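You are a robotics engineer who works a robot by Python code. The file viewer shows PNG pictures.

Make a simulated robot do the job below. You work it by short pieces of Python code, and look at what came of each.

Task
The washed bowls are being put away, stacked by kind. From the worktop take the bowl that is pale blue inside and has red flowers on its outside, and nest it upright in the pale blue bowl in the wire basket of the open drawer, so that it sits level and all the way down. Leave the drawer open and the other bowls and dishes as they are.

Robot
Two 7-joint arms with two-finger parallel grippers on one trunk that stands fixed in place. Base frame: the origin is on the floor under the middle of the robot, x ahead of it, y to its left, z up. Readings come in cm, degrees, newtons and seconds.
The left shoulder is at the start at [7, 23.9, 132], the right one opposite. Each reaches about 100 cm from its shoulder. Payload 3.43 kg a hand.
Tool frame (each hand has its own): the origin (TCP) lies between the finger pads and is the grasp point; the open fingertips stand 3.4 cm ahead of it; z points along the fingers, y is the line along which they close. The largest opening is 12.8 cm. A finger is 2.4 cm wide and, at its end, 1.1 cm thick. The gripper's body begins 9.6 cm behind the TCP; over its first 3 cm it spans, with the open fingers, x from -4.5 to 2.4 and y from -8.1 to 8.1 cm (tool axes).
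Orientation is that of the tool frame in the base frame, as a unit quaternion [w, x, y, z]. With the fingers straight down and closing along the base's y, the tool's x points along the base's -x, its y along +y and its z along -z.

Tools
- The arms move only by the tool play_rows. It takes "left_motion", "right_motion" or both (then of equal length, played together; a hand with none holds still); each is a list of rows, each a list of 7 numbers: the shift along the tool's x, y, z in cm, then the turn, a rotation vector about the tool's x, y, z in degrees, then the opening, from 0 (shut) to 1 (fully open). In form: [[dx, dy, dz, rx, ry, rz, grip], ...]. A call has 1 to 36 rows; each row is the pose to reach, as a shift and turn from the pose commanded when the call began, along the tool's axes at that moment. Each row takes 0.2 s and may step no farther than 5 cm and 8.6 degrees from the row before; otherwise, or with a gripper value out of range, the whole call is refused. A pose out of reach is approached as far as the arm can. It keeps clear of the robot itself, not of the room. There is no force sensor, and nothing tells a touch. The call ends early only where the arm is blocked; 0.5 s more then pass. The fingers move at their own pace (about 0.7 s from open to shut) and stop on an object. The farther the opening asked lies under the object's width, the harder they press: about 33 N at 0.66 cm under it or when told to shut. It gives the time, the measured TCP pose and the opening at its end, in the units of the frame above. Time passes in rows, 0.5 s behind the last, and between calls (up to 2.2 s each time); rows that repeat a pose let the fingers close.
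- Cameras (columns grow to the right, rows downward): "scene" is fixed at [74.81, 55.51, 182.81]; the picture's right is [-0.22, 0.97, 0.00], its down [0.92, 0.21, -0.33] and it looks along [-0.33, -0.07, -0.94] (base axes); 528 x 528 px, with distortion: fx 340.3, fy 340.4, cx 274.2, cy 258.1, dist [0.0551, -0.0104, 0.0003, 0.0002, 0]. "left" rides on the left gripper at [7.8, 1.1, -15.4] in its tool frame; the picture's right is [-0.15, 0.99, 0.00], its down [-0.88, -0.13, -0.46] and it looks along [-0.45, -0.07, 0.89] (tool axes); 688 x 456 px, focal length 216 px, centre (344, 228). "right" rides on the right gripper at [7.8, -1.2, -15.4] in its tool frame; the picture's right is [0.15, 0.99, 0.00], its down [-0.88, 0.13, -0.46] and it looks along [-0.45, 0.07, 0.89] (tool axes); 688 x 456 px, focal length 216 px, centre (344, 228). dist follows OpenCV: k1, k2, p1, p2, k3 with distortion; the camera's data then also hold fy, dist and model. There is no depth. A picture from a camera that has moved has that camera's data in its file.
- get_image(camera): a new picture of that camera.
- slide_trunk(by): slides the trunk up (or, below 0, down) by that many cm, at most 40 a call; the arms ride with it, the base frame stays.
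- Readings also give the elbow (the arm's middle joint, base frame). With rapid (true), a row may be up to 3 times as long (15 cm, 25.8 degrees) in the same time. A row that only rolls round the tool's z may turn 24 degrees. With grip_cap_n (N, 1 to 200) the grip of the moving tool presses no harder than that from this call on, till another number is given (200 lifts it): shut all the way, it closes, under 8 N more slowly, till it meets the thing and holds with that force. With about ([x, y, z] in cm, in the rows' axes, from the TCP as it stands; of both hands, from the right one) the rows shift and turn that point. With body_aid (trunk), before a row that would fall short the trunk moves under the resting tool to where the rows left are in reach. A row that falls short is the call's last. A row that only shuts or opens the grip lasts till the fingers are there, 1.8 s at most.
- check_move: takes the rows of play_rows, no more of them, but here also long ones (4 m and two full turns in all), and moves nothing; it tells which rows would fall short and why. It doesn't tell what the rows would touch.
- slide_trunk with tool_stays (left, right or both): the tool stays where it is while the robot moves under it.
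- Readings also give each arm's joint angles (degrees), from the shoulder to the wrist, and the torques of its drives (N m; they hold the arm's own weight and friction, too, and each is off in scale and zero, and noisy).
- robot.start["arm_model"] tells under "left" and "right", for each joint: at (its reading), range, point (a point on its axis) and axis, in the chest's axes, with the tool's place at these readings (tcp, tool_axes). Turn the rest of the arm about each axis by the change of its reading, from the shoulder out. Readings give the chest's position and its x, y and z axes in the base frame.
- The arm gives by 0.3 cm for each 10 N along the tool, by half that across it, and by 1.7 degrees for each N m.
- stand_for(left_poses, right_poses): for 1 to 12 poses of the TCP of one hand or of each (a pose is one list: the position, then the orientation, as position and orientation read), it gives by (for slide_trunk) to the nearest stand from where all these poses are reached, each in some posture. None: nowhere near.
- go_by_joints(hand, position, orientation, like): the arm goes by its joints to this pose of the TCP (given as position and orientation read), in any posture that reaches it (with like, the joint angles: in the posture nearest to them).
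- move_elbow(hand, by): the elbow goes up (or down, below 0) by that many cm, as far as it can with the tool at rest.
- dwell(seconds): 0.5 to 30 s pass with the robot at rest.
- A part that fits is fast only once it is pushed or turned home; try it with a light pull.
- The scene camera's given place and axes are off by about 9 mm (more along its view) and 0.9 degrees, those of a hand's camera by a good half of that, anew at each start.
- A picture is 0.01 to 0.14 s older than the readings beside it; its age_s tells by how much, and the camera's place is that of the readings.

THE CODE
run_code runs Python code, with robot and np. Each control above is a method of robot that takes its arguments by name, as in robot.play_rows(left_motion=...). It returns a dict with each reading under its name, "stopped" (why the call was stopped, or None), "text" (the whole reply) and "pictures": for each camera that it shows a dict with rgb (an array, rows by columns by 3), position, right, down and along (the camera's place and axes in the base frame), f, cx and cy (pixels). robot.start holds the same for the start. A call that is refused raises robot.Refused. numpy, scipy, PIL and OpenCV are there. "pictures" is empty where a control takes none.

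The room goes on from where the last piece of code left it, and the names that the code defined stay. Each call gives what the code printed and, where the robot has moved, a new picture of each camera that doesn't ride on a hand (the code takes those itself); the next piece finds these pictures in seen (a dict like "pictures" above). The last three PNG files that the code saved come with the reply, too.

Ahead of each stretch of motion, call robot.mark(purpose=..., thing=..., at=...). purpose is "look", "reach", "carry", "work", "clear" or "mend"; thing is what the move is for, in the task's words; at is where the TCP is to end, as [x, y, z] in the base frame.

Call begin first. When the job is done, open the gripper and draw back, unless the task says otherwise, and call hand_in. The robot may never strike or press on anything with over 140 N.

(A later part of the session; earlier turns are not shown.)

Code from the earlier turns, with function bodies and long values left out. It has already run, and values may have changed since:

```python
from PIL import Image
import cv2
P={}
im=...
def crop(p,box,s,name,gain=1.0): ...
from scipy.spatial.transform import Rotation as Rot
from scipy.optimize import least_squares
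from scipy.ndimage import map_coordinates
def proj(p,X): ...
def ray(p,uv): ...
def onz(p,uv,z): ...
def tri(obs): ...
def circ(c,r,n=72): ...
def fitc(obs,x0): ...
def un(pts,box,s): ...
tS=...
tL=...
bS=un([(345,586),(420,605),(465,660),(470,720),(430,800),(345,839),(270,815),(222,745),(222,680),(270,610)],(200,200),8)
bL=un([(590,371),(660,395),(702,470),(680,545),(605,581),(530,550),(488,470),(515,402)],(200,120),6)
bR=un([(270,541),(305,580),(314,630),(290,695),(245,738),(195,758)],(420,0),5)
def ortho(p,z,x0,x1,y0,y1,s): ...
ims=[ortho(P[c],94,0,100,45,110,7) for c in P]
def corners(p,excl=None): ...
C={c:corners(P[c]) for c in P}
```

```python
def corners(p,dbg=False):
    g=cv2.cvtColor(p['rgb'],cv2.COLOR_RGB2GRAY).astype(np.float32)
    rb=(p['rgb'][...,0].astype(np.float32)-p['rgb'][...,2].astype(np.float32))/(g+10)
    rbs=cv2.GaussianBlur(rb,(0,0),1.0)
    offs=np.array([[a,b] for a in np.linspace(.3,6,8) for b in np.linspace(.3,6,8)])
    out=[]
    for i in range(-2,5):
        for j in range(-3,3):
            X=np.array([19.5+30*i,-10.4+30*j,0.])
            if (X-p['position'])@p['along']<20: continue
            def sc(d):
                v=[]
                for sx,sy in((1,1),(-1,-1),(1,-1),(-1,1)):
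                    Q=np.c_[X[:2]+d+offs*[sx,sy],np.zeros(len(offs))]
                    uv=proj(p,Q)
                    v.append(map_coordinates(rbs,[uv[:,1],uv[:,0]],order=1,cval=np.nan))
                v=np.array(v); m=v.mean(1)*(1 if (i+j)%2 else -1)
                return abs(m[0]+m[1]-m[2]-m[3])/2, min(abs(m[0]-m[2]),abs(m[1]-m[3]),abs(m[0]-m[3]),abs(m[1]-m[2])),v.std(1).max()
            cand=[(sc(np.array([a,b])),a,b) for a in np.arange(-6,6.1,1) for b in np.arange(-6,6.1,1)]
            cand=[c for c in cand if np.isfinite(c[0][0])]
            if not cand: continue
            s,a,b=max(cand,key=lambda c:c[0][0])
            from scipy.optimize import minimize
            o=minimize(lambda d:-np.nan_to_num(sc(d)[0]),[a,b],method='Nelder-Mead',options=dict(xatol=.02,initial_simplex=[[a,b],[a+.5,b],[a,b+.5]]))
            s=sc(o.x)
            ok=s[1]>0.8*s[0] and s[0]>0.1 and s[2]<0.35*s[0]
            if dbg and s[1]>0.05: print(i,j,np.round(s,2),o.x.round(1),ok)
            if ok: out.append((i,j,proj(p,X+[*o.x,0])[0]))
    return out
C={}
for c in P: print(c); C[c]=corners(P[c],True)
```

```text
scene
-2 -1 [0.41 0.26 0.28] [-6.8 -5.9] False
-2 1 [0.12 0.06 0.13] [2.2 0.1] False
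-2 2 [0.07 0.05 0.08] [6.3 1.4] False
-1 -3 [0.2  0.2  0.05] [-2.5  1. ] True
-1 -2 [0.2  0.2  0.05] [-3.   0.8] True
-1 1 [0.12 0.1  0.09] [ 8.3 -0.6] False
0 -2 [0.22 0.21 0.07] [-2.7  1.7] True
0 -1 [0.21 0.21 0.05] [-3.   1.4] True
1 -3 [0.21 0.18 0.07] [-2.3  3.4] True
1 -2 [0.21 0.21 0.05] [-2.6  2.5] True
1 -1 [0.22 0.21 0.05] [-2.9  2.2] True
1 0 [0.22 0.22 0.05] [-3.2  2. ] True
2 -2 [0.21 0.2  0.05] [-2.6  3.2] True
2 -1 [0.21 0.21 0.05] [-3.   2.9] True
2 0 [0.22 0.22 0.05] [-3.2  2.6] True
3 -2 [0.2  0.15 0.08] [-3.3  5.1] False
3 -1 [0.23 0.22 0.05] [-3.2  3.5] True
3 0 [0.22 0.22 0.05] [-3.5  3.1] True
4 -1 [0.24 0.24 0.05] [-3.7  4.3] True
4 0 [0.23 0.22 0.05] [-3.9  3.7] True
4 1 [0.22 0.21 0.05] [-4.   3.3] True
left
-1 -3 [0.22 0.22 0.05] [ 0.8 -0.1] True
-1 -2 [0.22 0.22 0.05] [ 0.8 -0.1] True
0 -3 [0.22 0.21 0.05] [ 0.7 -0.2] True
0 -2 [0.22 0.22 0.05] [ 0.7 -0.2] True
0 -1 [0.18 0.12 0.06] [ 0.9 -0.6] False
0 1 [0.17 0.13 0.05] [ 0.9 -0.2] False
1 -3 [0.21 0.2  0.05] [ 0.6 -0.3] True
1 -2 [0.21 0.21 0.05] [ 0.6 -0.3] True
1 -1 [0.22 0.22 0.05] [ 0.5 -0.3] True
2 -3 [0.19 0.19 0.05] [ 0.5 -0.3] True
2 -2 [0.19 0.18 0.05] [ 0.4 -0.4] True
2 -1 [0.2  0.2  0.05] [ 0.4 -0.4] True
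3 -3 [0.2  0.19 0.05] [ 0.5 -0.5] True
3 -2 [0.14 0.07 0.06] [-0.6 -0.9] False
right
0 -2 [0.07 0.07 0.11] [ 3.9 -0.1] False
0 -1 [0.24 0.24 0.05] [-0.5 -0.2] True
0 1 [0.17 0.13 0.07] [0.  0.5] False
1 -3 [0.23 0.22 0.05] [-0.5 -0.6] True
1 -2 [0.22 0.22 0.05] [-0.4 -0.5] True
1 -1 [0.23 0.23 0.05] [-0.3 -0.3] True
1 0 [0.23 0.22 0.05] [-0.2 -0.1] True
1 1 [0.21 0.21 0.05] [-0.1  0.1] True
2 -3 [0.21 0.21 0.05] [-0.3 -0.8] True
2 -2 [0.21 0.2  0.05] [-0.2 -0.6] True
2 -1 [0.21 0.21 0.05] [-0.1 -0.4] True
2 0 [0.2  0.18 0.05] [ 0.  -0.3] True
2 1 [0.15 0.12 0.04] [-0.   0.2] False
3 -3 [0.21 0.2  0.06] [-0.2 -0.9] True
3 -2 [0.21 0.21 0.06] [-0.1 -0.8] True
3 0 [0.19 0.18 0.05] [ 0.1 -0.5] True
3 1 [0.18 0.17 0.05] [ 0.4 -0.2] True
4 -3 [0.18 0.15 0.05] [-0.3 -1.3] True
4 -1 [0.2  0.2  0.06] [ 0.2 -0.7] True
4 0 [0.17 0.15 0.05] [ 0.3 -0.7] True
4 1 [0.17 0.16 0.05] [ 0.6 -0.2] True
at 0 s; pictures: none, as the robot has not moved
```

```python
def Rq(q): return Rot.from_quat([q[1],q[2],q[3],q[0]])
def qof(R):
    q=R.as_quat(); return [q[3],q[0],q[1],q[2]]
st=robot.start
def t2b(r,h,X): return np.array(r[h+'_position'])+Rq(r[h+'_orientation']).apply(X)
tips=np.array([[1.2,6.4,3.4],[-1.2,6.4,3.4],[1.2,-6.4,3.4],[-1.2,-6.4,3.4]])
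print((proj(P['left'],t2b(st,'left',tips))-[180,160]+.5)*4)
print((proj(P['scene'],t2b(st,'left',tips))-[250,140]+.5)*9)
print((proj(P['scene'],t2b(st,'right',tips+[0,1.1,0]))-[0,180]+.5)*8)
def adj(p,d):
    q=dict(p);R=Rot.from_rotvec(np.radians(d[3:]))
    q['position']=p['position']+d[:3]
    for k in('right','down','along'): q[k]=R.apply(p[k])
    return q
pts={'handle':{'scene':un([(113,168)],(200,200),8),'left':un([(72,215)],(200,120),6),'right':un([(257,65)],(420,0),5)},
'fout':{'scene':un([(188,78)],(200,200),8),'left':un([(58,105)],(200,120),6)},
'fin':{'scene':un([(232,85)],(200,200),8),'left':un([(108,101)],(200,120),6)},
'bask':{'scene':un([(255,278)],(200,200),8),'left':un([(300,195)],(200,120),6)}}
circs={'t':{'scene':tS,'left':tL},'b':{'scene':bS,'left':bL,'right':bR}}
known=[('scene',t2b(st,'left',[-1.0,6.95,3.4]),un([(686,716)],(250,140),9)[0]),('scene',t2b(st,'left',[-1.0,-6.95,3.4]),un([(165,620)],(250,140),9)[0]),
('scene',t2b(st,'right',[0,7.5,3.4]),un([(872,638)],(0,180),8)[0])]
names=list(P)
def unpack(x):
    Q={c:adj(P[c],x[6*i:6*i+6]) for i,c in enumerate(names)}
    g=x[18:22];pp=x[22:22+3*len(pts)].reshape(-1,3);cc=x[22+3*len(pts):].reshape(-1,4)
    return Q,g,pp,cc
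def F(x):
    Q,g,pp,cc=unpack(x);r=[]
    for i,c in enumerate(names):
        s=(0.55,0.55) if c=='scene' else (0.3,0.3)
        r+=list(x[6*i:6*i+3]/s[0])+list(x[6*i+3:6*i+6]/s[1])
        for a,b,uv in C[c]:
            ca,sa=np.cos(g[2]),np.sin(g[2])
            X=[g[0]+g[3]*(a*ca-b*sa),g[1]+g[3]*(a*sa+b*ca),0]
            r+=list((proj(Q[c],np.array(X))[0]-uv)/0.3)
    for X,o in zip(pp,pts.values()):
        for c,uv in o.items(): r+=list((proj(Q[c],X)-uv).ravel()/0.8)
    for X,o in zip(cc,circs.values()):
        for c,uv in o.items():
            d=np.linalg.norm(X[:3]-Q[c]['position'])
            r+=list((np.linalg.norm(onz(Q[c],uv,X[2])[:,:2]-X[:2],axis=1)-X[3])*Q[c]['f']/d/0.6)
    for c,X,uv in known: r+=list((proj(Q[c],X)[0]-uv)/1.0)
    return np.array(r)
x0=np.r_[np.zeros(18),19.5,-10.4,0,30,[33,25,81],[30,29,87],[30,31,87],[34,32,78],46,88,95,5.6,49,37,66,5.5]
s=least_squares(F,x0,loss='soft_l1');Q,g,pp,cc=unpack(s.x)
print(s.x[:18].reshape(3,6).round(2),g.round(3),pp.round(1),cc.round(2),np.std(s.fun),s.fun[-6:].round(1),sep='\n')
BA=s.x
```

```text
[[926.86405503 116.74947247]
 [927.54794181 214.41706815]
 [373.9495851  195.2776537 ]
 [402.75233262 285.04008471]]
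[[644.79593114 711.11925617]
 [628.2959442  791.66222088]
 [175.7920778  614.62180132]
 [155.2034488  693.30863505]]
[[855.2231676  636.33455136]
 [820.55780201 717.90020011]
 [406.76180977 537.93216231]
 [367.24127114 618.09852036]]
[[-0.26  0.17 -0.42 -0.83 -1.4  -0.61]
 [ 0.09  0.26  0.81  0.12  0.18 -0.06]
 [ 0.32 -0.03 -0.68 -0.03  0.    0.23]]
[ 19.723 -10.56   -0.     30.024]
[[33.4 24.4 80.4]
 [30.  27.  83. ]
 [30.1 28.9 83.5]
 [34.5 29.7 73.6]]
[[47.83 88.04 94.59  5.58]
 [50.47 36.78 66.04  5.57]]
0.5501968509371965
[ 0.1  0.2  0.1 -0.1  0.2  0.8]
at 0 s; pictures: none, as the robot has not moved
```

```python
known+=[('left',t2b(st,'left',[0,6.4,3.3]),un([(901,154)],(180,160),4)[0]),('left',t2b(st,'left',[0,-6.4,3.3]),un([(367,228)],(180,160),4)[0])]
s=least_squares(F,BA,loss='soft_l1');Q,g,pp,cc=unpack(s.x);BA=s.x
print(s.x[:18].reshape(3,6).round(2),g.round(3),pp.round(1),cc.round(2),np.std(s.fun),s.fun[-10:].round(1),sep='\n')
R0=Rot.from_quat([0,1,0,0])
def ori(yaw,lean):
    # yaw: heading of tool x in base (deg); lean: fingers tip toward tool +x
    return Rot.from_euler('z',yaw-180,degrees=True)*R0*Rot.from_euler('y',lean,degrees=True)
def rel(p0,Ra,p,R,g):
    return [*Ra.inv().apply(np.array(p)-p0),*np.degrees((Ra.inv()*R).as_rotvec()),g]
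p0=np.array(st['left_position']);Ra=Rq(st['left_orientation'])
for yaw in(90,60):
  for lean in(0,5,10,15):
    R=ori(yaw,lean)
    r=robot.check_move(left_motion=[rel(p0,Ra,[47.8,86,107],R,1),rel(p0,Ra,[47.8,88,97],R,1)])
    print(yaw,lean,R.as_matrix()[:,2].round(2),r['text'])
    print('  ',robot.stand_for(left_poses=[[47.8,88,97,*qof(R)],[47.8,86,105,*qof(R)],[50.5,36.8,70,*qof(R)]])['text'])
ims=[ortho(Q[c],94.6,20,75,45,105,10) for c in ['scene','left']]
Image.fromarray(np.clip(np.concatenate(ims,1)*1.3,0,255).astype(np.uint8)).save('b.png')
```

```text
[[-0.2   0.21 -0.44 -0.82 -1.41 -0.65]
 [ 0.22  0.45  0.7   0.09  0.18 -0.1 ]
 [ 0.39  0.04 -0.7  -0.02 -0.01  0.19]]
[ 1.9815e+01 -1.0421e+01 -1.0000e-03  3.0016e+01]
[[33.5 24.5 80.3]
 [30.1 27.2 83. ]
 [30.2 29.1 83.4]
 [34.6 29.9 73.5]]
[[47.94 88.12 94.53  5.57]
 [50.56 36.89 65.98  5.57]]
0.5705932532012905
[-0.2 -0.3 -0.1 -0.5 -0.1  0.5 -0.3  0.   1.9  0.1]
90 0 [ 0.  0. -1.] every row is in reach
   by: None
90 5 [-0.    0.09 -1.  ] every row is in reach
   by: None
90 10 [-0.    0.17 -0.98] every row is in reach
   by: -10.0
90 15 [-0.    0.26 -0.97] every row is in reach
   by: 0.0
60 0 [ 0.  0. -1.] every row is in reach
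   by: None
60 5 [ 0.04  0.08 -1.  ] every row is in reach
   by: None
60 10 [ 0.09  0.15 -0.98] every row is in reach
   by: 0.0
60 15 [ 0.13  0.22 -0.97] every row is in reach
   by: 0.0
at 0 s; pictures: scene, b.png
```

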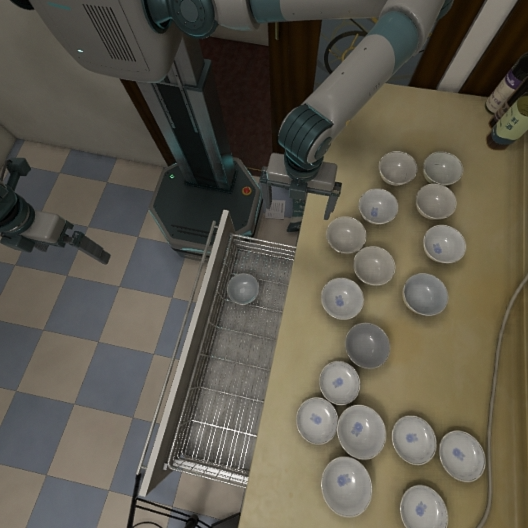

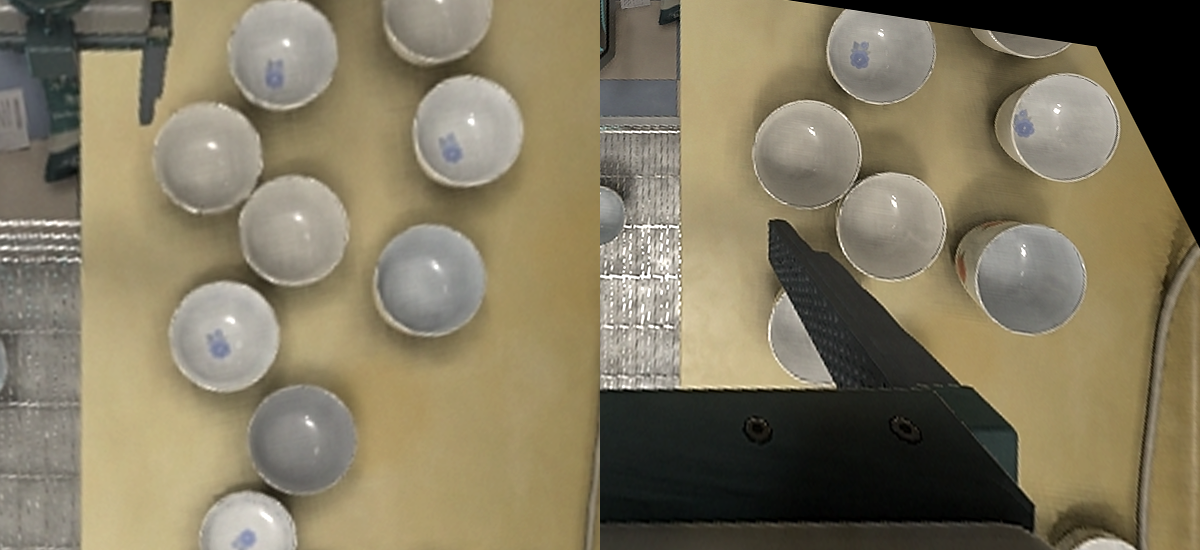

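```python
from scipy.spatial.transform import Slerp
cmd={'p':np.array(st['left_position']),'R':Rq(st['left_orientation'])}
def ease(n,a=0.3):
    t=(np.arange(200*n)+.5)/(200*n); v=np.minimum(1,np.minimum(t,1-t)/a); v=np.sin(v*np.pi/2)
    s=np.cumsum(v)/v.sum(); return s[199::200]
def rows_for(path,R1,g,n):
    path=np.vstack([cmd['p'],path]);L=np.r_[0,np.cumsum(np.linalg.norm(np.diff(path,axis=0),axis=1))]
    sl=Slerp([0,1],Rot.concatenate([cmd['R'],R1]));rows=[]
    for s in ease(n):
        s=min(s,1);p=[np.interp(s*L[-1],L,path[:,k]) for k in range(3)]
        rows.append([float(v) for v in rel(cmd['p'],cmd['R'],p,sl(s),g)])
    return rows
def bez(ctrl,n=100):
    from scipy.special import comb
    c=np.array(ctrl,float);k=len(c)-1;t=np.linspace(0,1,n+1)[1:,None]
    return sum(comb(k,i)*t**i*(1-t)**(k-i)*c[i] for i in range(k+1))
def show(r): print({k:r[k] for k in('t','stopped','left_position','left_orientation','left_opening','left_joint angles','left_joint torques','left_elbow','chest position')})
def play(path,R1,g,n,**kw):
    rows=rows_for(path,R1,g,n)
    r=robot.play_rows(left_motion=rows,**kw)
    cmd['p']=np.array(np.atleast_2d(path)[-1],float);cmd['R']=R1;show(r);return r
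RG=ori(90,5);zt=RG.as_matrix()[:,2]
rimT=np.array([47.94,88.12,94.53])
pre=rimT-zt*(3.4+4.5)
path=bez([cmd['p'],[44,75,113],[47.9,86,110],pre])
rows=rows_for(path,RG,1,16)
ck=robot.check_move(left_motion=rows)['text'];print(ck,pre)
assert 'every row' in ck
robot.mark(purpose='reach',thing='pale blue bowl with red flowers',at=[float(v) for v in pre])
r1=play(path,RG,1,16)
def shot(name='a.png',s=2,gain=1.3):
    r=robot.get_image(camera='left');p=r['pictures']['left'];crop(p,(0,0,688,456),s,name,gain);return r,p
g1,L1=shot()
```

```text
every row is in reach [ 47.94        87.43146963 102.39993811]
{'t': 3.9, 'stopped': None, 'left_position': [48.04, 87.58, 102.51], 'left_orientation': [-0.03, 0.706, 0.707, 0.033], 'left_opening': 12.8, 'left_joint angles': [49.1, 68.8, -24.0, 43.7, 56.7, -94.4, -125.6], 'left_joint torques': [18.49, 15.75, 5.15, 2.09, -0.04, 0.13, -0.11], 'left_elbow': [21.41, 63.12, 123.35], 'chest position': [0.57, 0.3, 132.23]}
at 4 s; pictures: scene, a.png
```

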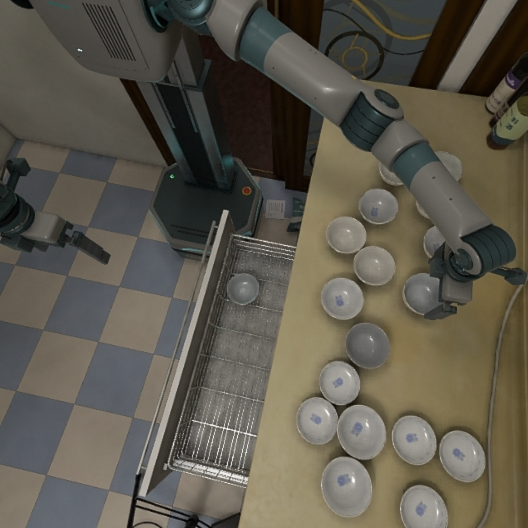

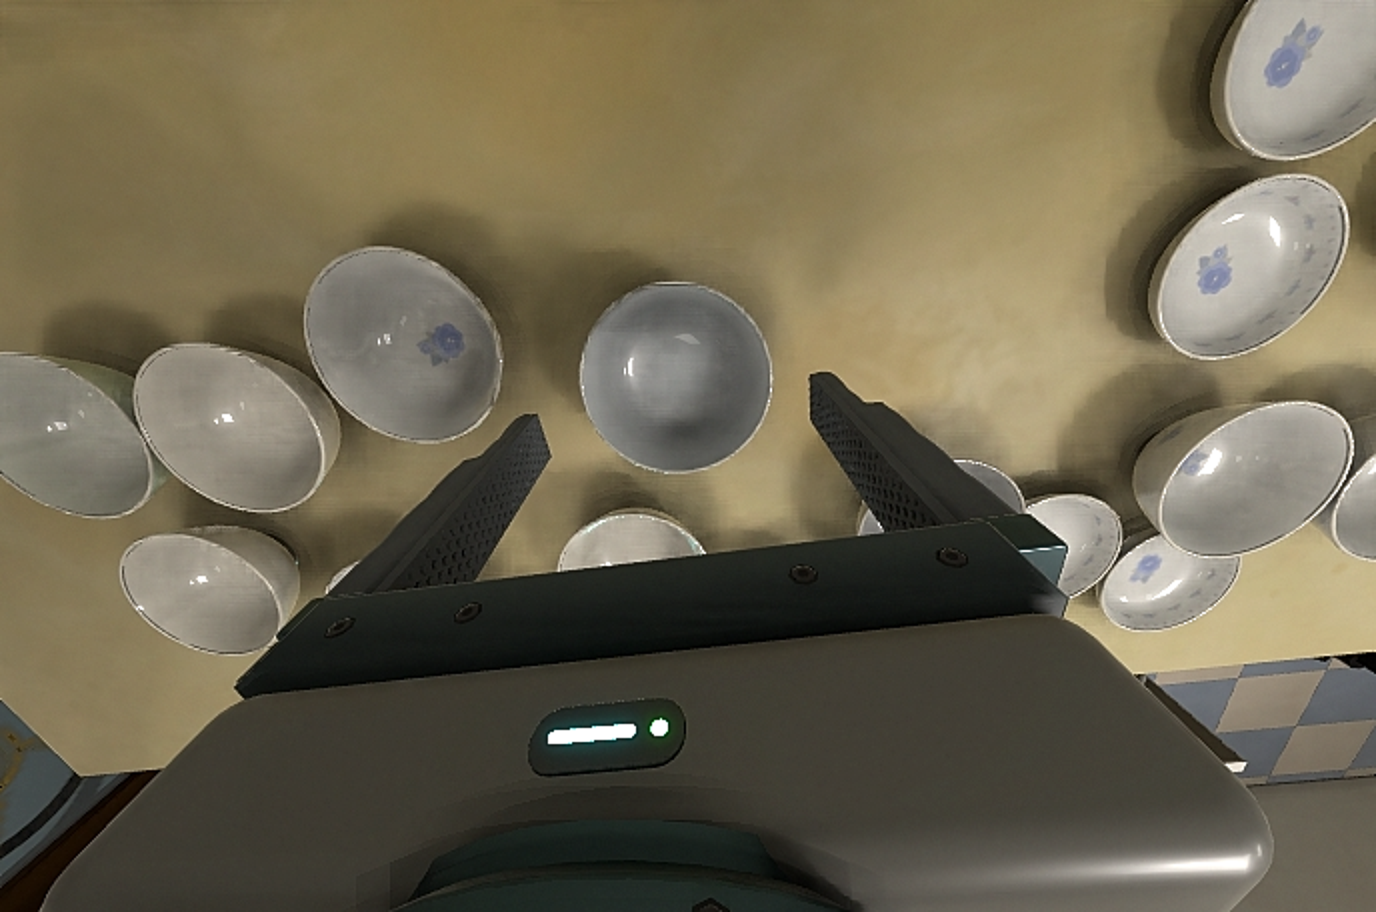

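```python
def adjL(p,r,d):
    T=Rq(r['left_orientation'])*Rq(st['left_orientation']).inv()
    return adj(p,np.r_[T.apply(d[:3]),T.apply(d[3:])])
def rimpts(p,c,r,w=5,n=48,keep=None):
    # outer edge of the rim: strongest blue->yellow change along the outward normal
    im=p['rgb'].astype(float); f=(im[...,0]-im[...,2])/(im.mean(2)+10)
    uv=proj(p,circ(c,r,n));uo=proj(p,circ(c,r+.1,n));nn=uo-uv;nn/=np.linalg.norm(nn,axis=1,keepdims=True)
    out=[];ts=np.arange(-w,w+.01,.1)
    for a,b in zip(uv,nn):
        q=a+ts[:,None]*b;v=map_coordinates(im.mean(2),[q[:,1],q[:,0]],order=3)
        out.append(a+ts[np.argmax(v)]*b)
    return np.array(out)
q1=adjL(L1,g1,BA[6:12])
box=(270,120,410,260);crop(L1,box,7,'b.png',1.4)
im=np.array(Image.open('b.png'))
for u in proj(q1,circ(rimT,5.57,48)):
    cv2.circle(im,tuple(int(round(v)) for v in (u-box[:2]+.5)*7-.5),2,(255,0,0),-1)
Image.fromarray(im).save('b.png')
```

```text
Traceback (most recent call last):
  File "code10", line 14, in <module>
    q1=adjL(L1,g1,BA[6:12])
  File "code10", line 3, in adjL
    T=Rq(r['left_orientation'])*Rq(st['left_orientation']).inv()
         ~^^^^^^^^^^^^^^^^^^^^
KeyError: 'left_orientation'
at 4 s; pictures: none, as the robot has not moved
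```

```python
q1=adjL(L1,r1,BA[6:12]);print(L1['position'],q1['position'])
def overlay(p,q,box,s,cs,name,gain=1.4):
    crop(p,box,s,name,gain);im=np.array(Image.open(name))
    for (c,r),col in zip(cs,[(255,0,0),(0,255,0),(0,0,255)]):
        for u in proj(q,circ(c,r,48)):
            cv2.circle(im,tuple(int(round(v)) for v in (u-box[:2]+.5)*s-.5),2,col,-1)
    Image.fromarray(im).save(name)
overlay(L1,q1,(270,120,410,260),7,[(rimT,5.57)],'b.png')
```

```text
[ 49.13  93.95 118.65] [ 49.57203571  93.67498754 119.3264899 ]
at 4 s; pictures: b.png
```

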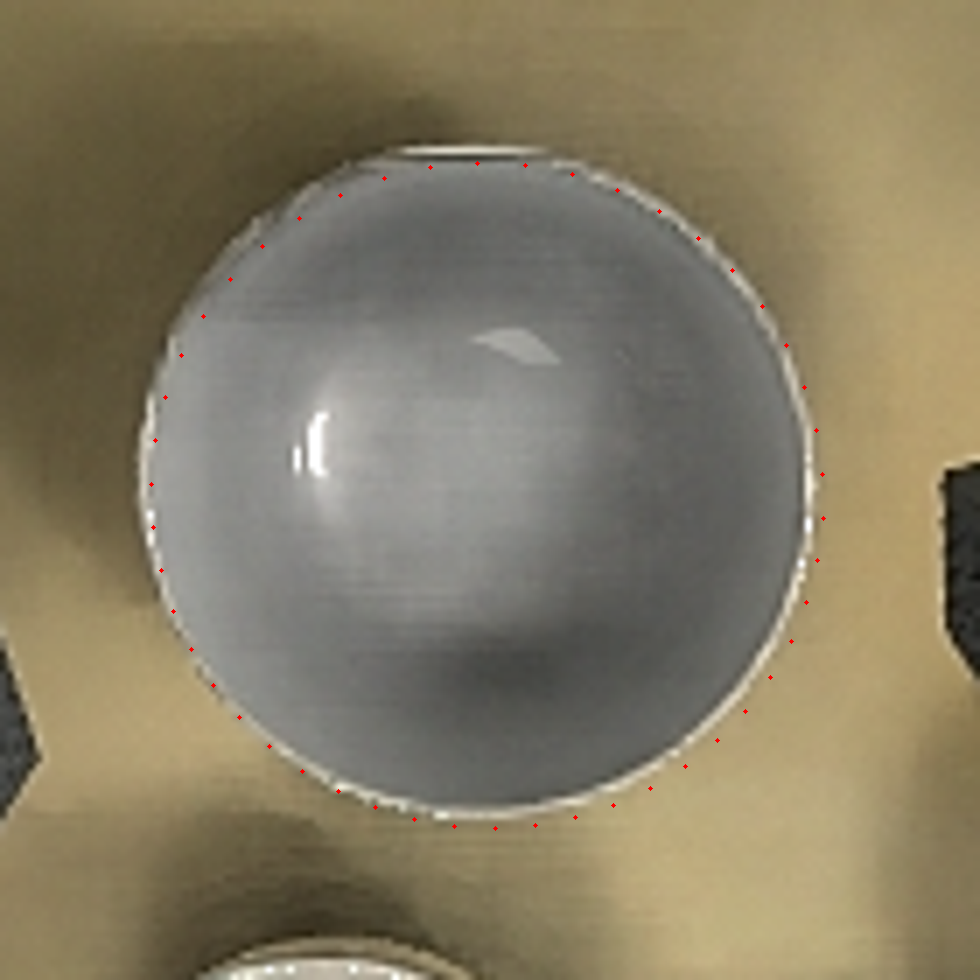

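```python
t1=un([(470,144),(600,172),(720,245),(795,360),(817,480),(795,610),(700,745),(590,805),(480,822),(340,790),(215,690),(150,560),(138,460),(170,335),(250,230),(350,168)],(270,120),7)
extra=[(L1,r1,0,t1)]
def F2(x):
    r=list(F(x));Q,g,pp,cc=unpack(x)
    for p,rr,k,uv in extra:
        q=adjL(p,rr,x[6:12]);X=cc[k];d=np.linalg.norm(X[:3]-q['position'])
        r+=list((np.linalg.norm(onz(q,uv,X[2])[:,:2]-X[:2],axis=1)-X[3])*q['f']/d/0.6)
    return np.array(r)
s=least_squares(F2,BA,loss='soft_l1');Q,g,pp,cc=unpack(s.x);BA=s.x
print(s.x[:18].reshape(3,6).round(2),pp.round(1),cc.round(2),np.std(s.fun),s.fun[-26:].round(1),sep='\n')
q1=adjL(L1,r1,BA[6:12])
Rm=Rq(r1['left_orientation'])
print('rim in tool',Rm.inv().apply(cc[0,:3]-r1['left_position']))
print('tips',onz(q1,un([(901,154),(367,228)],(180,160),4),t2b(r1,'left',[0,0,3.3])[2]),t2b(r1,'left',[[0,6.4,3.3],[0,-6.4,3.3]]))
crop(L1,(250,170,450,290),7,'b.png',1.8)
```

```text
[[-0.12  0.25 -0.31 -0.77 -1.4  -0.59]
 [ 0.22  0.51  0.72  0.11  0.17 -0.02]
 [ 0.46  0.13 -0.69  0.01 -0.02  0.26]]
[[33.5 24.6 80.3]
 [30.1 27.2 82.9]
 [30.3 29.1 83.4]
 [34.6 29.9 73.5]]
[[47.92 88.3  94.52  5.63]
 [50.61 37.   66.    5.57]]
0.5748867558458511
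[-0.5 -0.3 -0.3 -0.6 -0.1  0.1 -1.2  0.   1.2 -0.   0.5 -0.4  0.5  0.3
 -0.4 -0.1  0.5  0.4  0.4  0.2 -0.4 -0.2  0.5  0.4  0.3  0.4]
rim in tool [ 3.67800665e-03 -1.57883644e-01  8.02254347e+00]
tips [[54.44537589 87.88203735 99.2231238 ]
 [41.36171011 87.89963613 99.2231238 ]] [[54.45371304 87.88152358 99.25064906]
 [41.65384101 87.86586067 99.19559855]]
at 4 s; pictures: b.png
```

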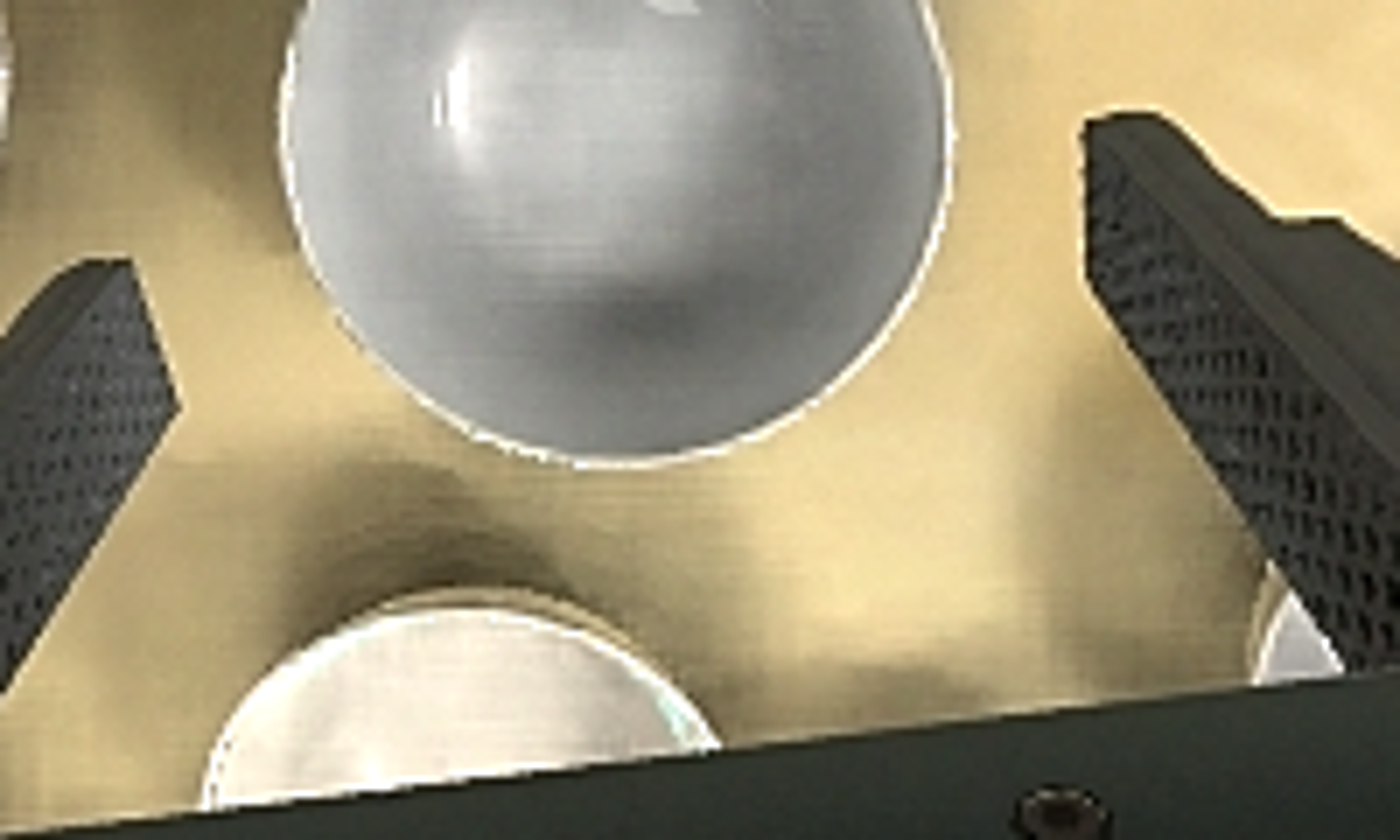

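```python
gp=cmd['p']+RG.apply([0,-0.1,5.9])
robot.mark(purpose='reach',thing='pale blue bowl with red flowers',at=[float(v) for v in gp])
r2=play([gp],RG,1,5)
g2,L2=shot()
q2=adjL(L2,r2,BA[6:12])
overlay(L2,q2,(240,120,440,300),6,[(cc[0,:3],cc[0,3])],'b.png')
```

```text
{'t': 6.2, 'stopped': None, 'left_position': [47.64, 87.85, 96.89], 'left_orientation': [-0.03, 0.706, 0.707, 0.033], 'left_opening': 12.8, 'left_joint angles': [45.3, 66.2, -23.5, 39.0, 57.1, -88.1, -127.5], 'left_joint torques': [17.01, 16.7, 5.29, 2.91, 0.13, 0.16, -0.03], 'left_elbow': [22.12, 62.74, 121.59], 'chest position': [0.55, 0.31, 132.23]}
at 6 s; pictures: scene, a.png, b.png
```

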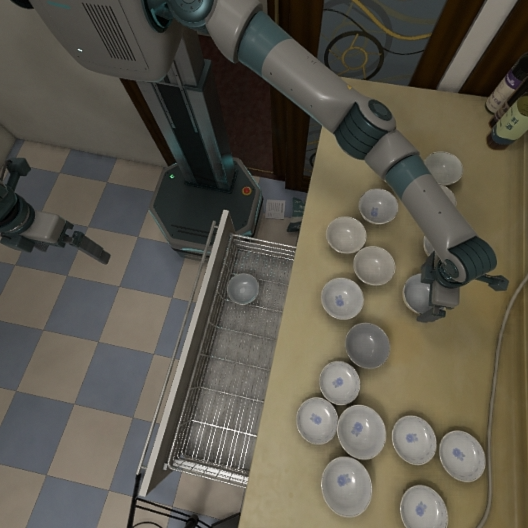

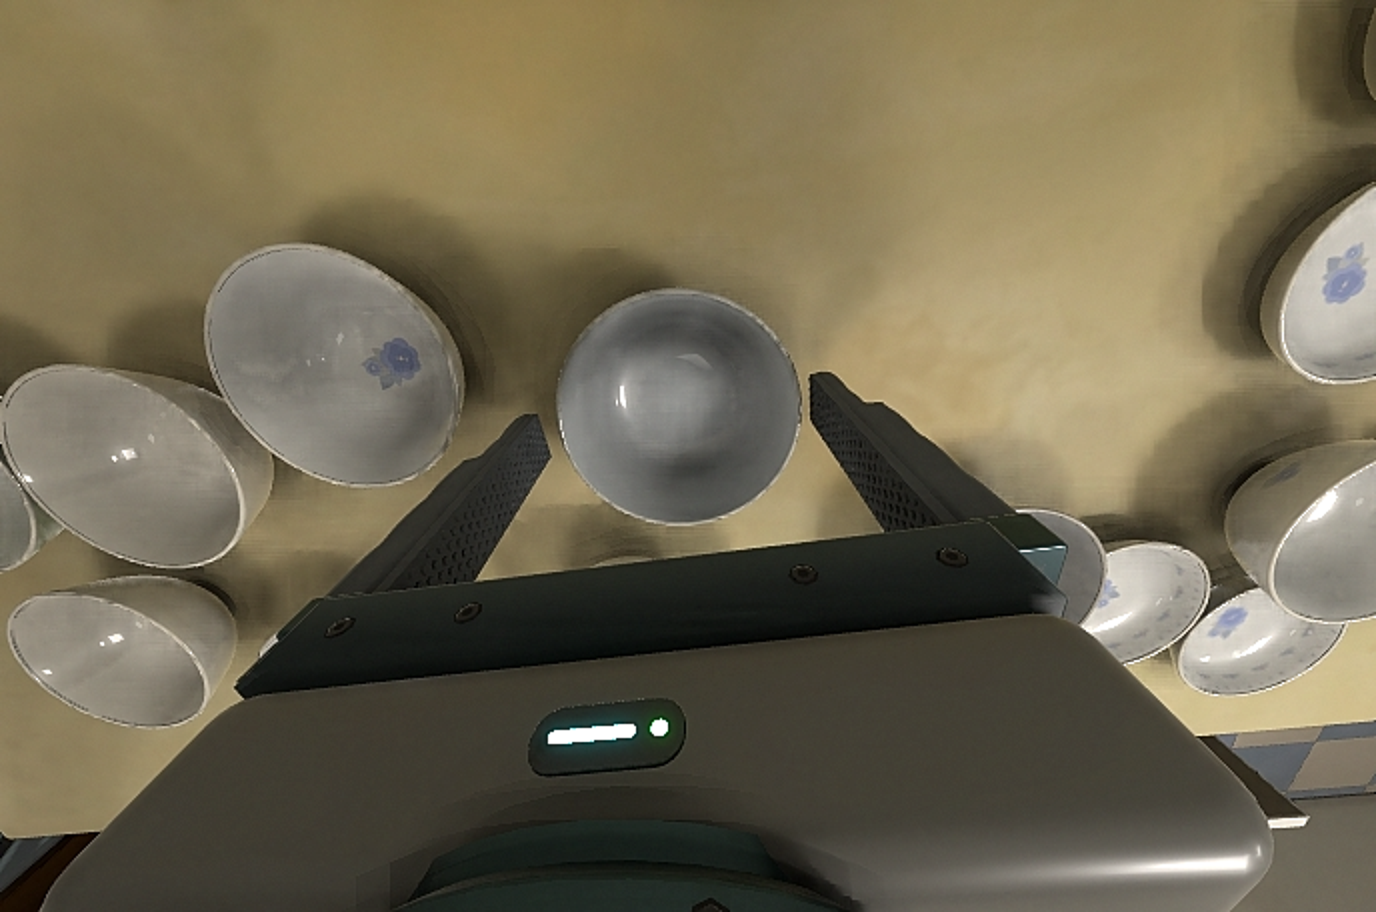

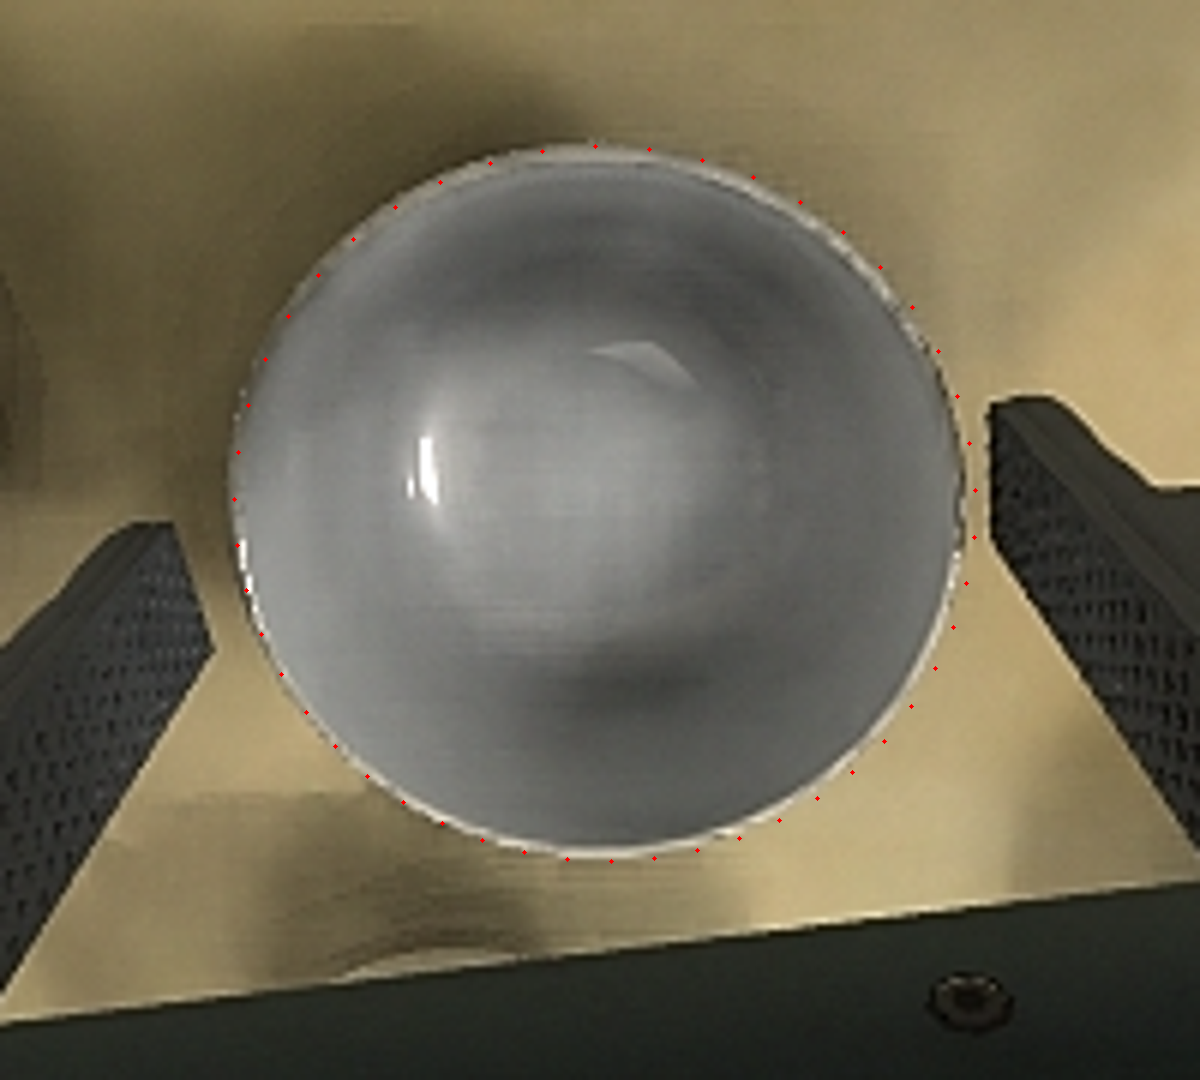

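```python
gp2=cmd['p']+RG.apply([0,0,0.4])
robot.mark(purpose='reach',thing='pale blue bowl with red flowers',at=[float(v) for v in gp2])
r3=robot.play_rows(left_motion=[[0,0,0.4,0,0,0,0.97],[0,0,0.4,0,0,0,0]],grip_cap_n=22);cmd['p']=gp2;show(r3)
g3,L3=shot()
q3=adjL(L3,r3,BA[6:12])
overlay(L3,q3,(240,120,440,300),6,[(cc[0,:3],cc[0,3])],'b.png')
```

```text
{'t': 7.6, 'stopped': None, 'left_position': [47.65, 87.98, 96.44], 'left_orientation': [-0.03, 0.706, 0.707, 0.028], 'left_opening': 11.16, 'left_joint angles': [46.2, 65.6, -23.9, 37.3, 56.5, -88.0, -128.5], 'left_joint torques': [17.78, 16.06, 5.48, 2.22, -0.06, 0.18, -0.21], 'left_elbow': [22.72, 62.51, 121.05], 'chest position': [0.59, 0.3, 132.23]}
at 8 s; pictures: scene, a.png, b.png
```

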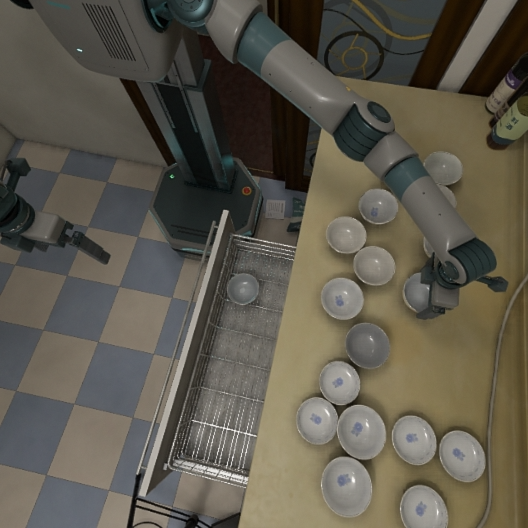

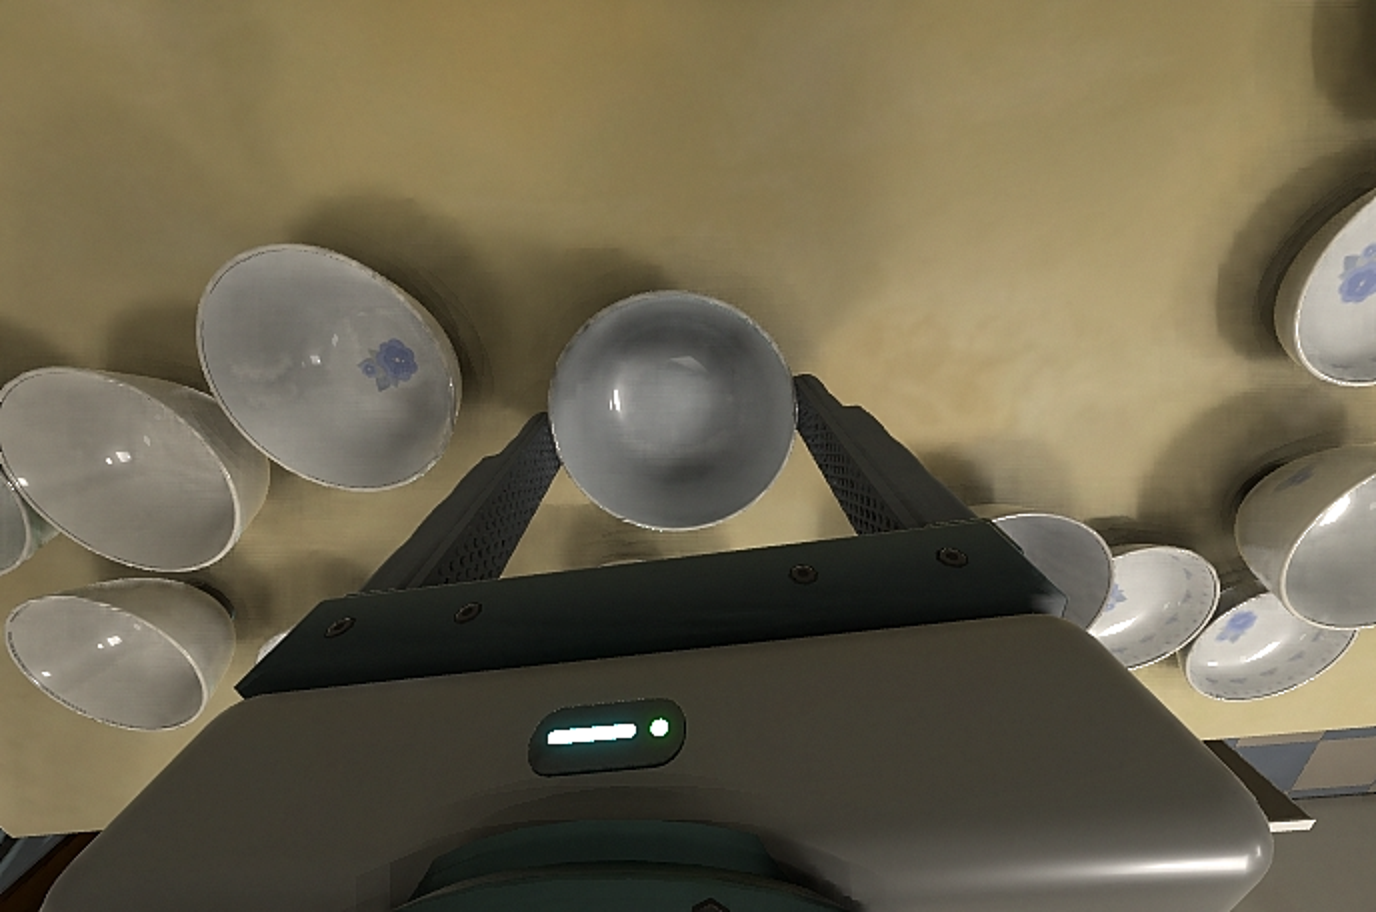

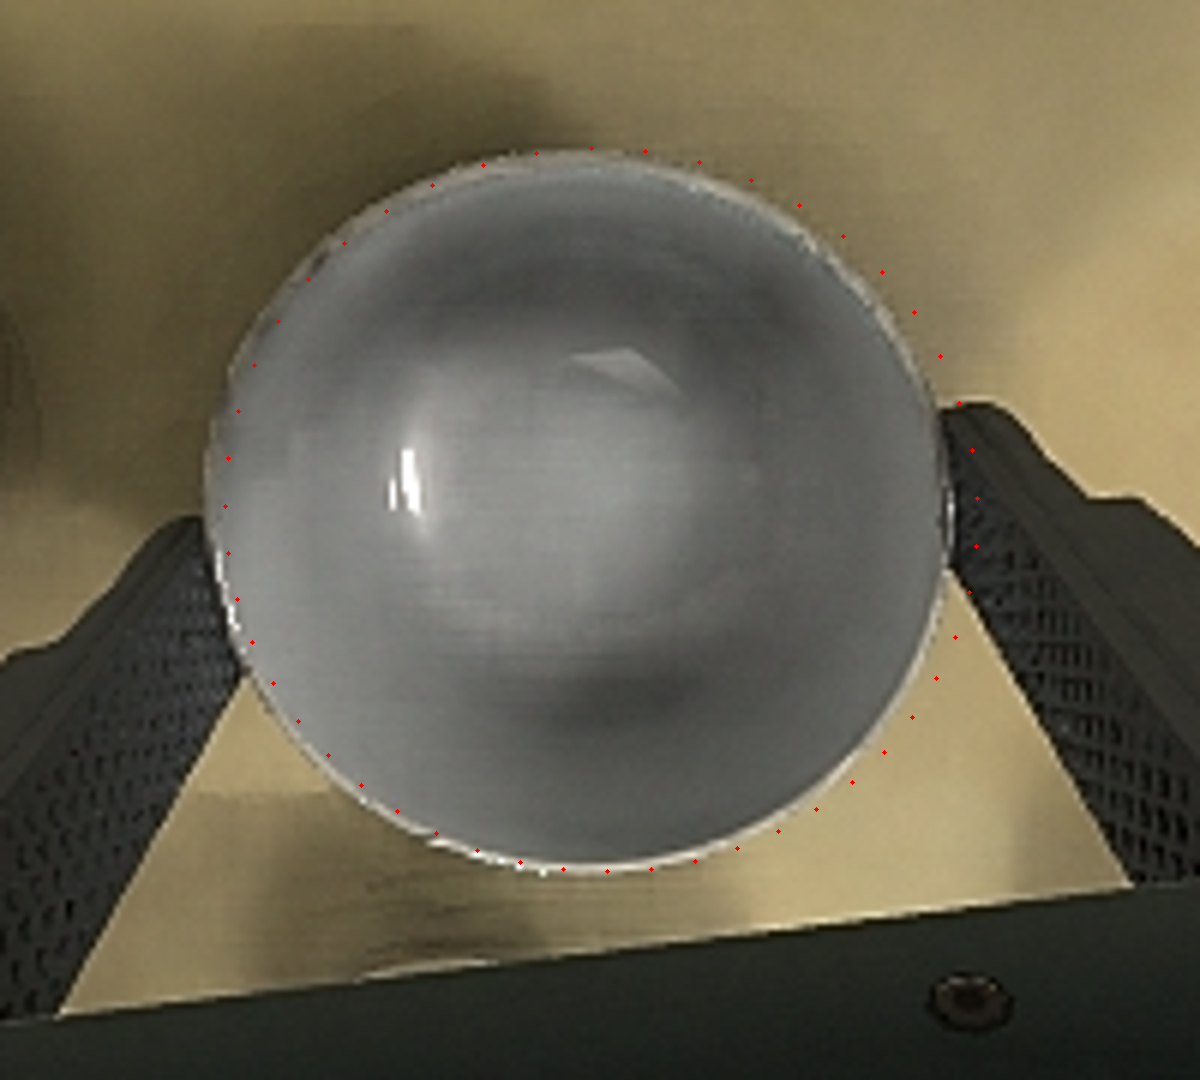

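```python
up=cmd['p']+np.array([0,-1.0,9.5])
robot.mark(purpose='carry',thing='pale blue bowl with red flowers',at=[float(v) for v in up])
r4=play(bez([cmd['p'],cmd['p']+[0,0,6],up]),RG,0,6)
g4,L4=shot()
crop(L4,(240,120,440,300),6,'b.png',1.4)
```

```text
{'t': 9.4, 'stopped': None, 'left_position': [47.71, 86.84, 105.79], 'left_orientation': [-0.03, 0.706, 0.707, 0.029], 'left_opening': 11.16, 'left_joint angles': [50.4, 70.2, -23.1, 47.3, 56.6, -98.7, -124.1], 'left_joint torques': [18.55, 14.94, 6.02, 2.65, -0.03, 0.1, -0.22], 'left_elbow': [20.88, 63.83, 124.46], 'chest position': [0.58, 0.34, 132.23]}
at 9 s; pictures: scene, a.png, b.png
```

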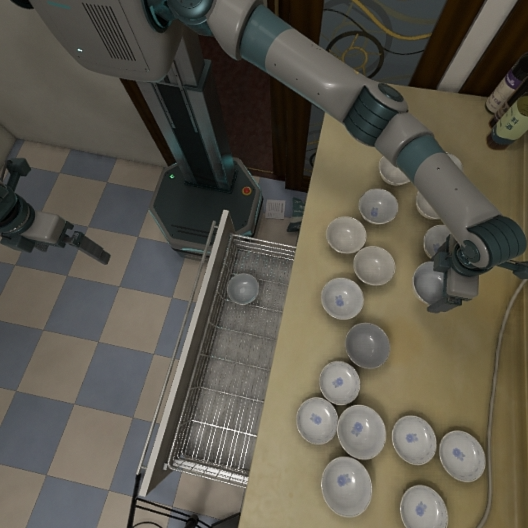

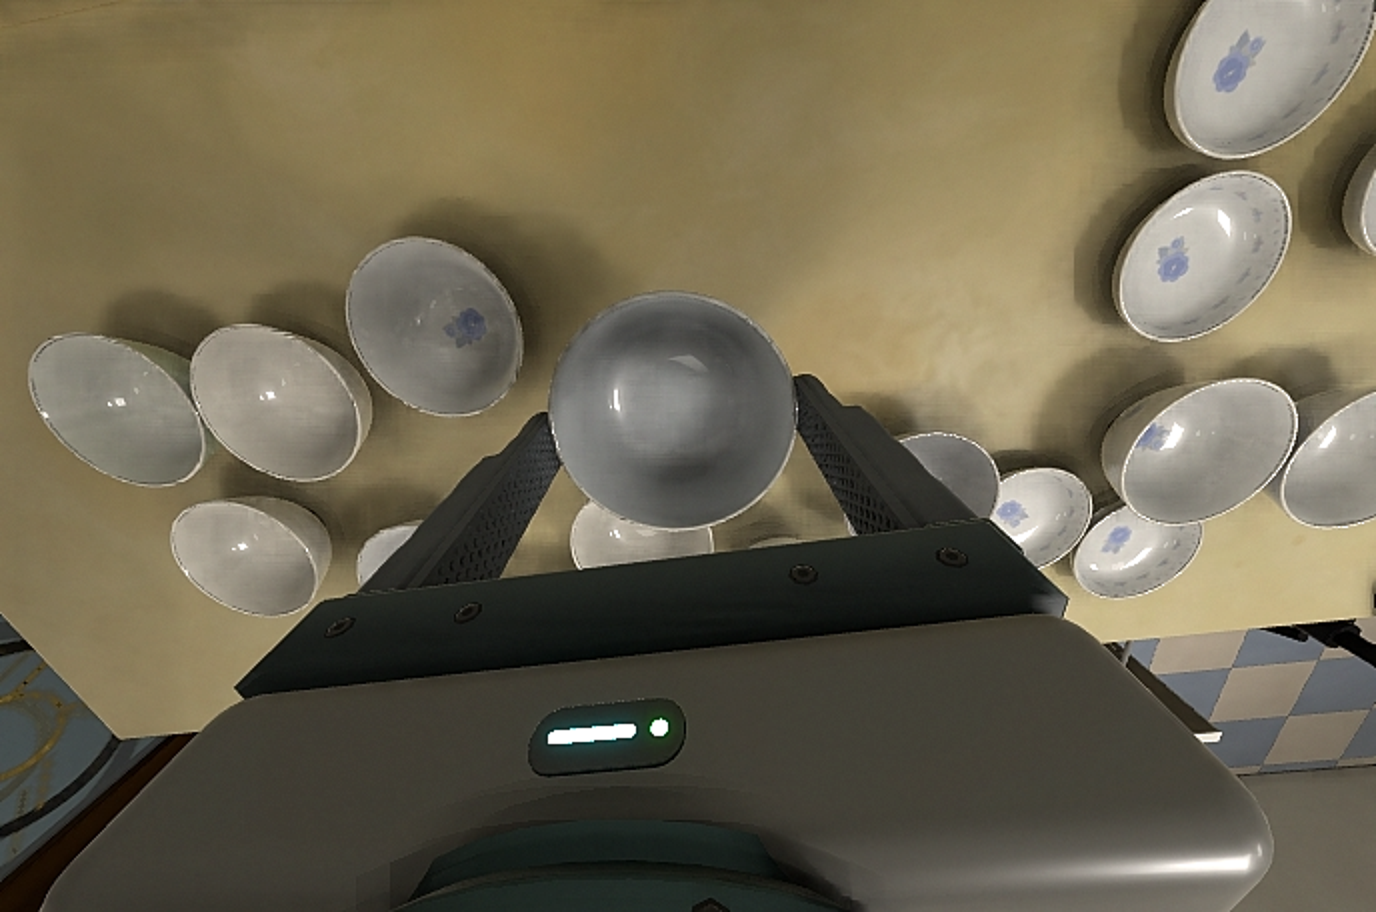

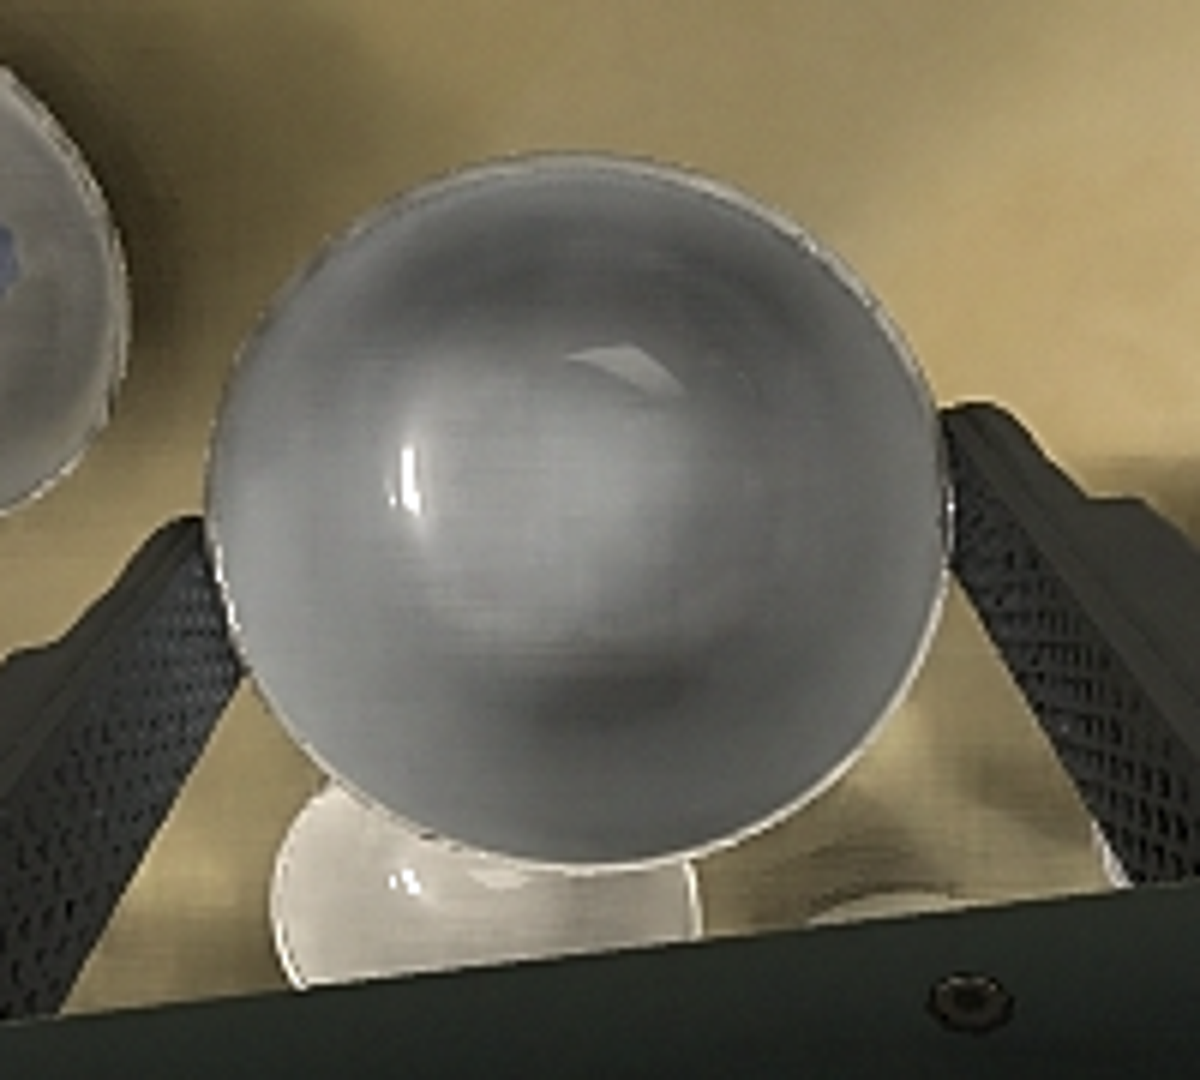

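```python
low=cc[1,:3].copy()
hov=np.array([low[0],low[1]+0.1,78.5])
path=bez([cmd['p'],[48.5,62,110],[50.3,38,112],[50.6,37.3,104],hov],200)
print(path[::14].round(1))
m=path[:,1]+5.7>59.5;print('over bowls',(path[m,2]-8.6).min());m=path[:,1]+5.7>52.5;print('over top',(path[m,2]-8.6).min())
rows=rows_for(path,RG,0,22)
ck=robot.check_move(left_motion=rows)['text'];print(ck)
assert 'every row' in ck and (path[path[:,1]+5.7>59.5,2]-8.6).min()>96.5
robot.mark(purpose='carry',thing='pale blue bowl with red flowers',at=[float(v) for v in hov])
r5=play(path,RG,0,22)
g5,L5=shot();q5=adjL(L5,r5,BA[6:12])
overlay(L5,q5,(240,100,440,300),6,[(low,5.6)],'b.png')
R5=robot.get_image(camera='right')['pictures']['right']
overlay(R5,adj(R5,BA[12:18]),(400,40,580,220),6,[(low,5.6),(np.array(r5['left_position'])+[0,.29,-1.94],5.6)],'c.png',1.8)
```

```text
[[ 47.9  86.5 105.7]
 [ 48.1  79.6 106.8]
 [ 48.3  72.9 107.8]
 [ 48.6  66.6 108.4]
 [ 48.9  60.7 108.7]
 [ 49.2  55.5 108.7]
 [ 49.5  51.  108.2]
 [ 49.8  47.1 107.1]
 [ 50.   43.9 105.5]
 [ 50.2  41.4 103.2]
 [ 50.4  39.6 100.2]
 [ 50.5  38.4  96.5]
 [ 50.5  37.6  91.9]
 [ 50.6  37.2  86.4]
 [ 50.6  37.1  80. ]]
over bowls 97.1110730614571
over top 97.1110730614571
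every row is in reach
{'t': 14.7, 'stopped': None, 'left_position': [50.42, 36.95, 78.72], 'left_orientation': [-0.03, 0.706, 0.707, 0.029], 'left_opening': 11.16, 'left_joint angles': [37.0, 52.8, -62.9, 103.0, 53.5, -83.2, -43.8], 'left_joint torques': [19.79, 9.43, 7.41, 2.59, -0.05, 0.01, -0.17], 'left_elbow': [25.12, 56.69, 110.04], 'chest position': [0.48, 0.18, 131.79]}
at 15 s; pictures: scene, a.png, b.png, c.png
```

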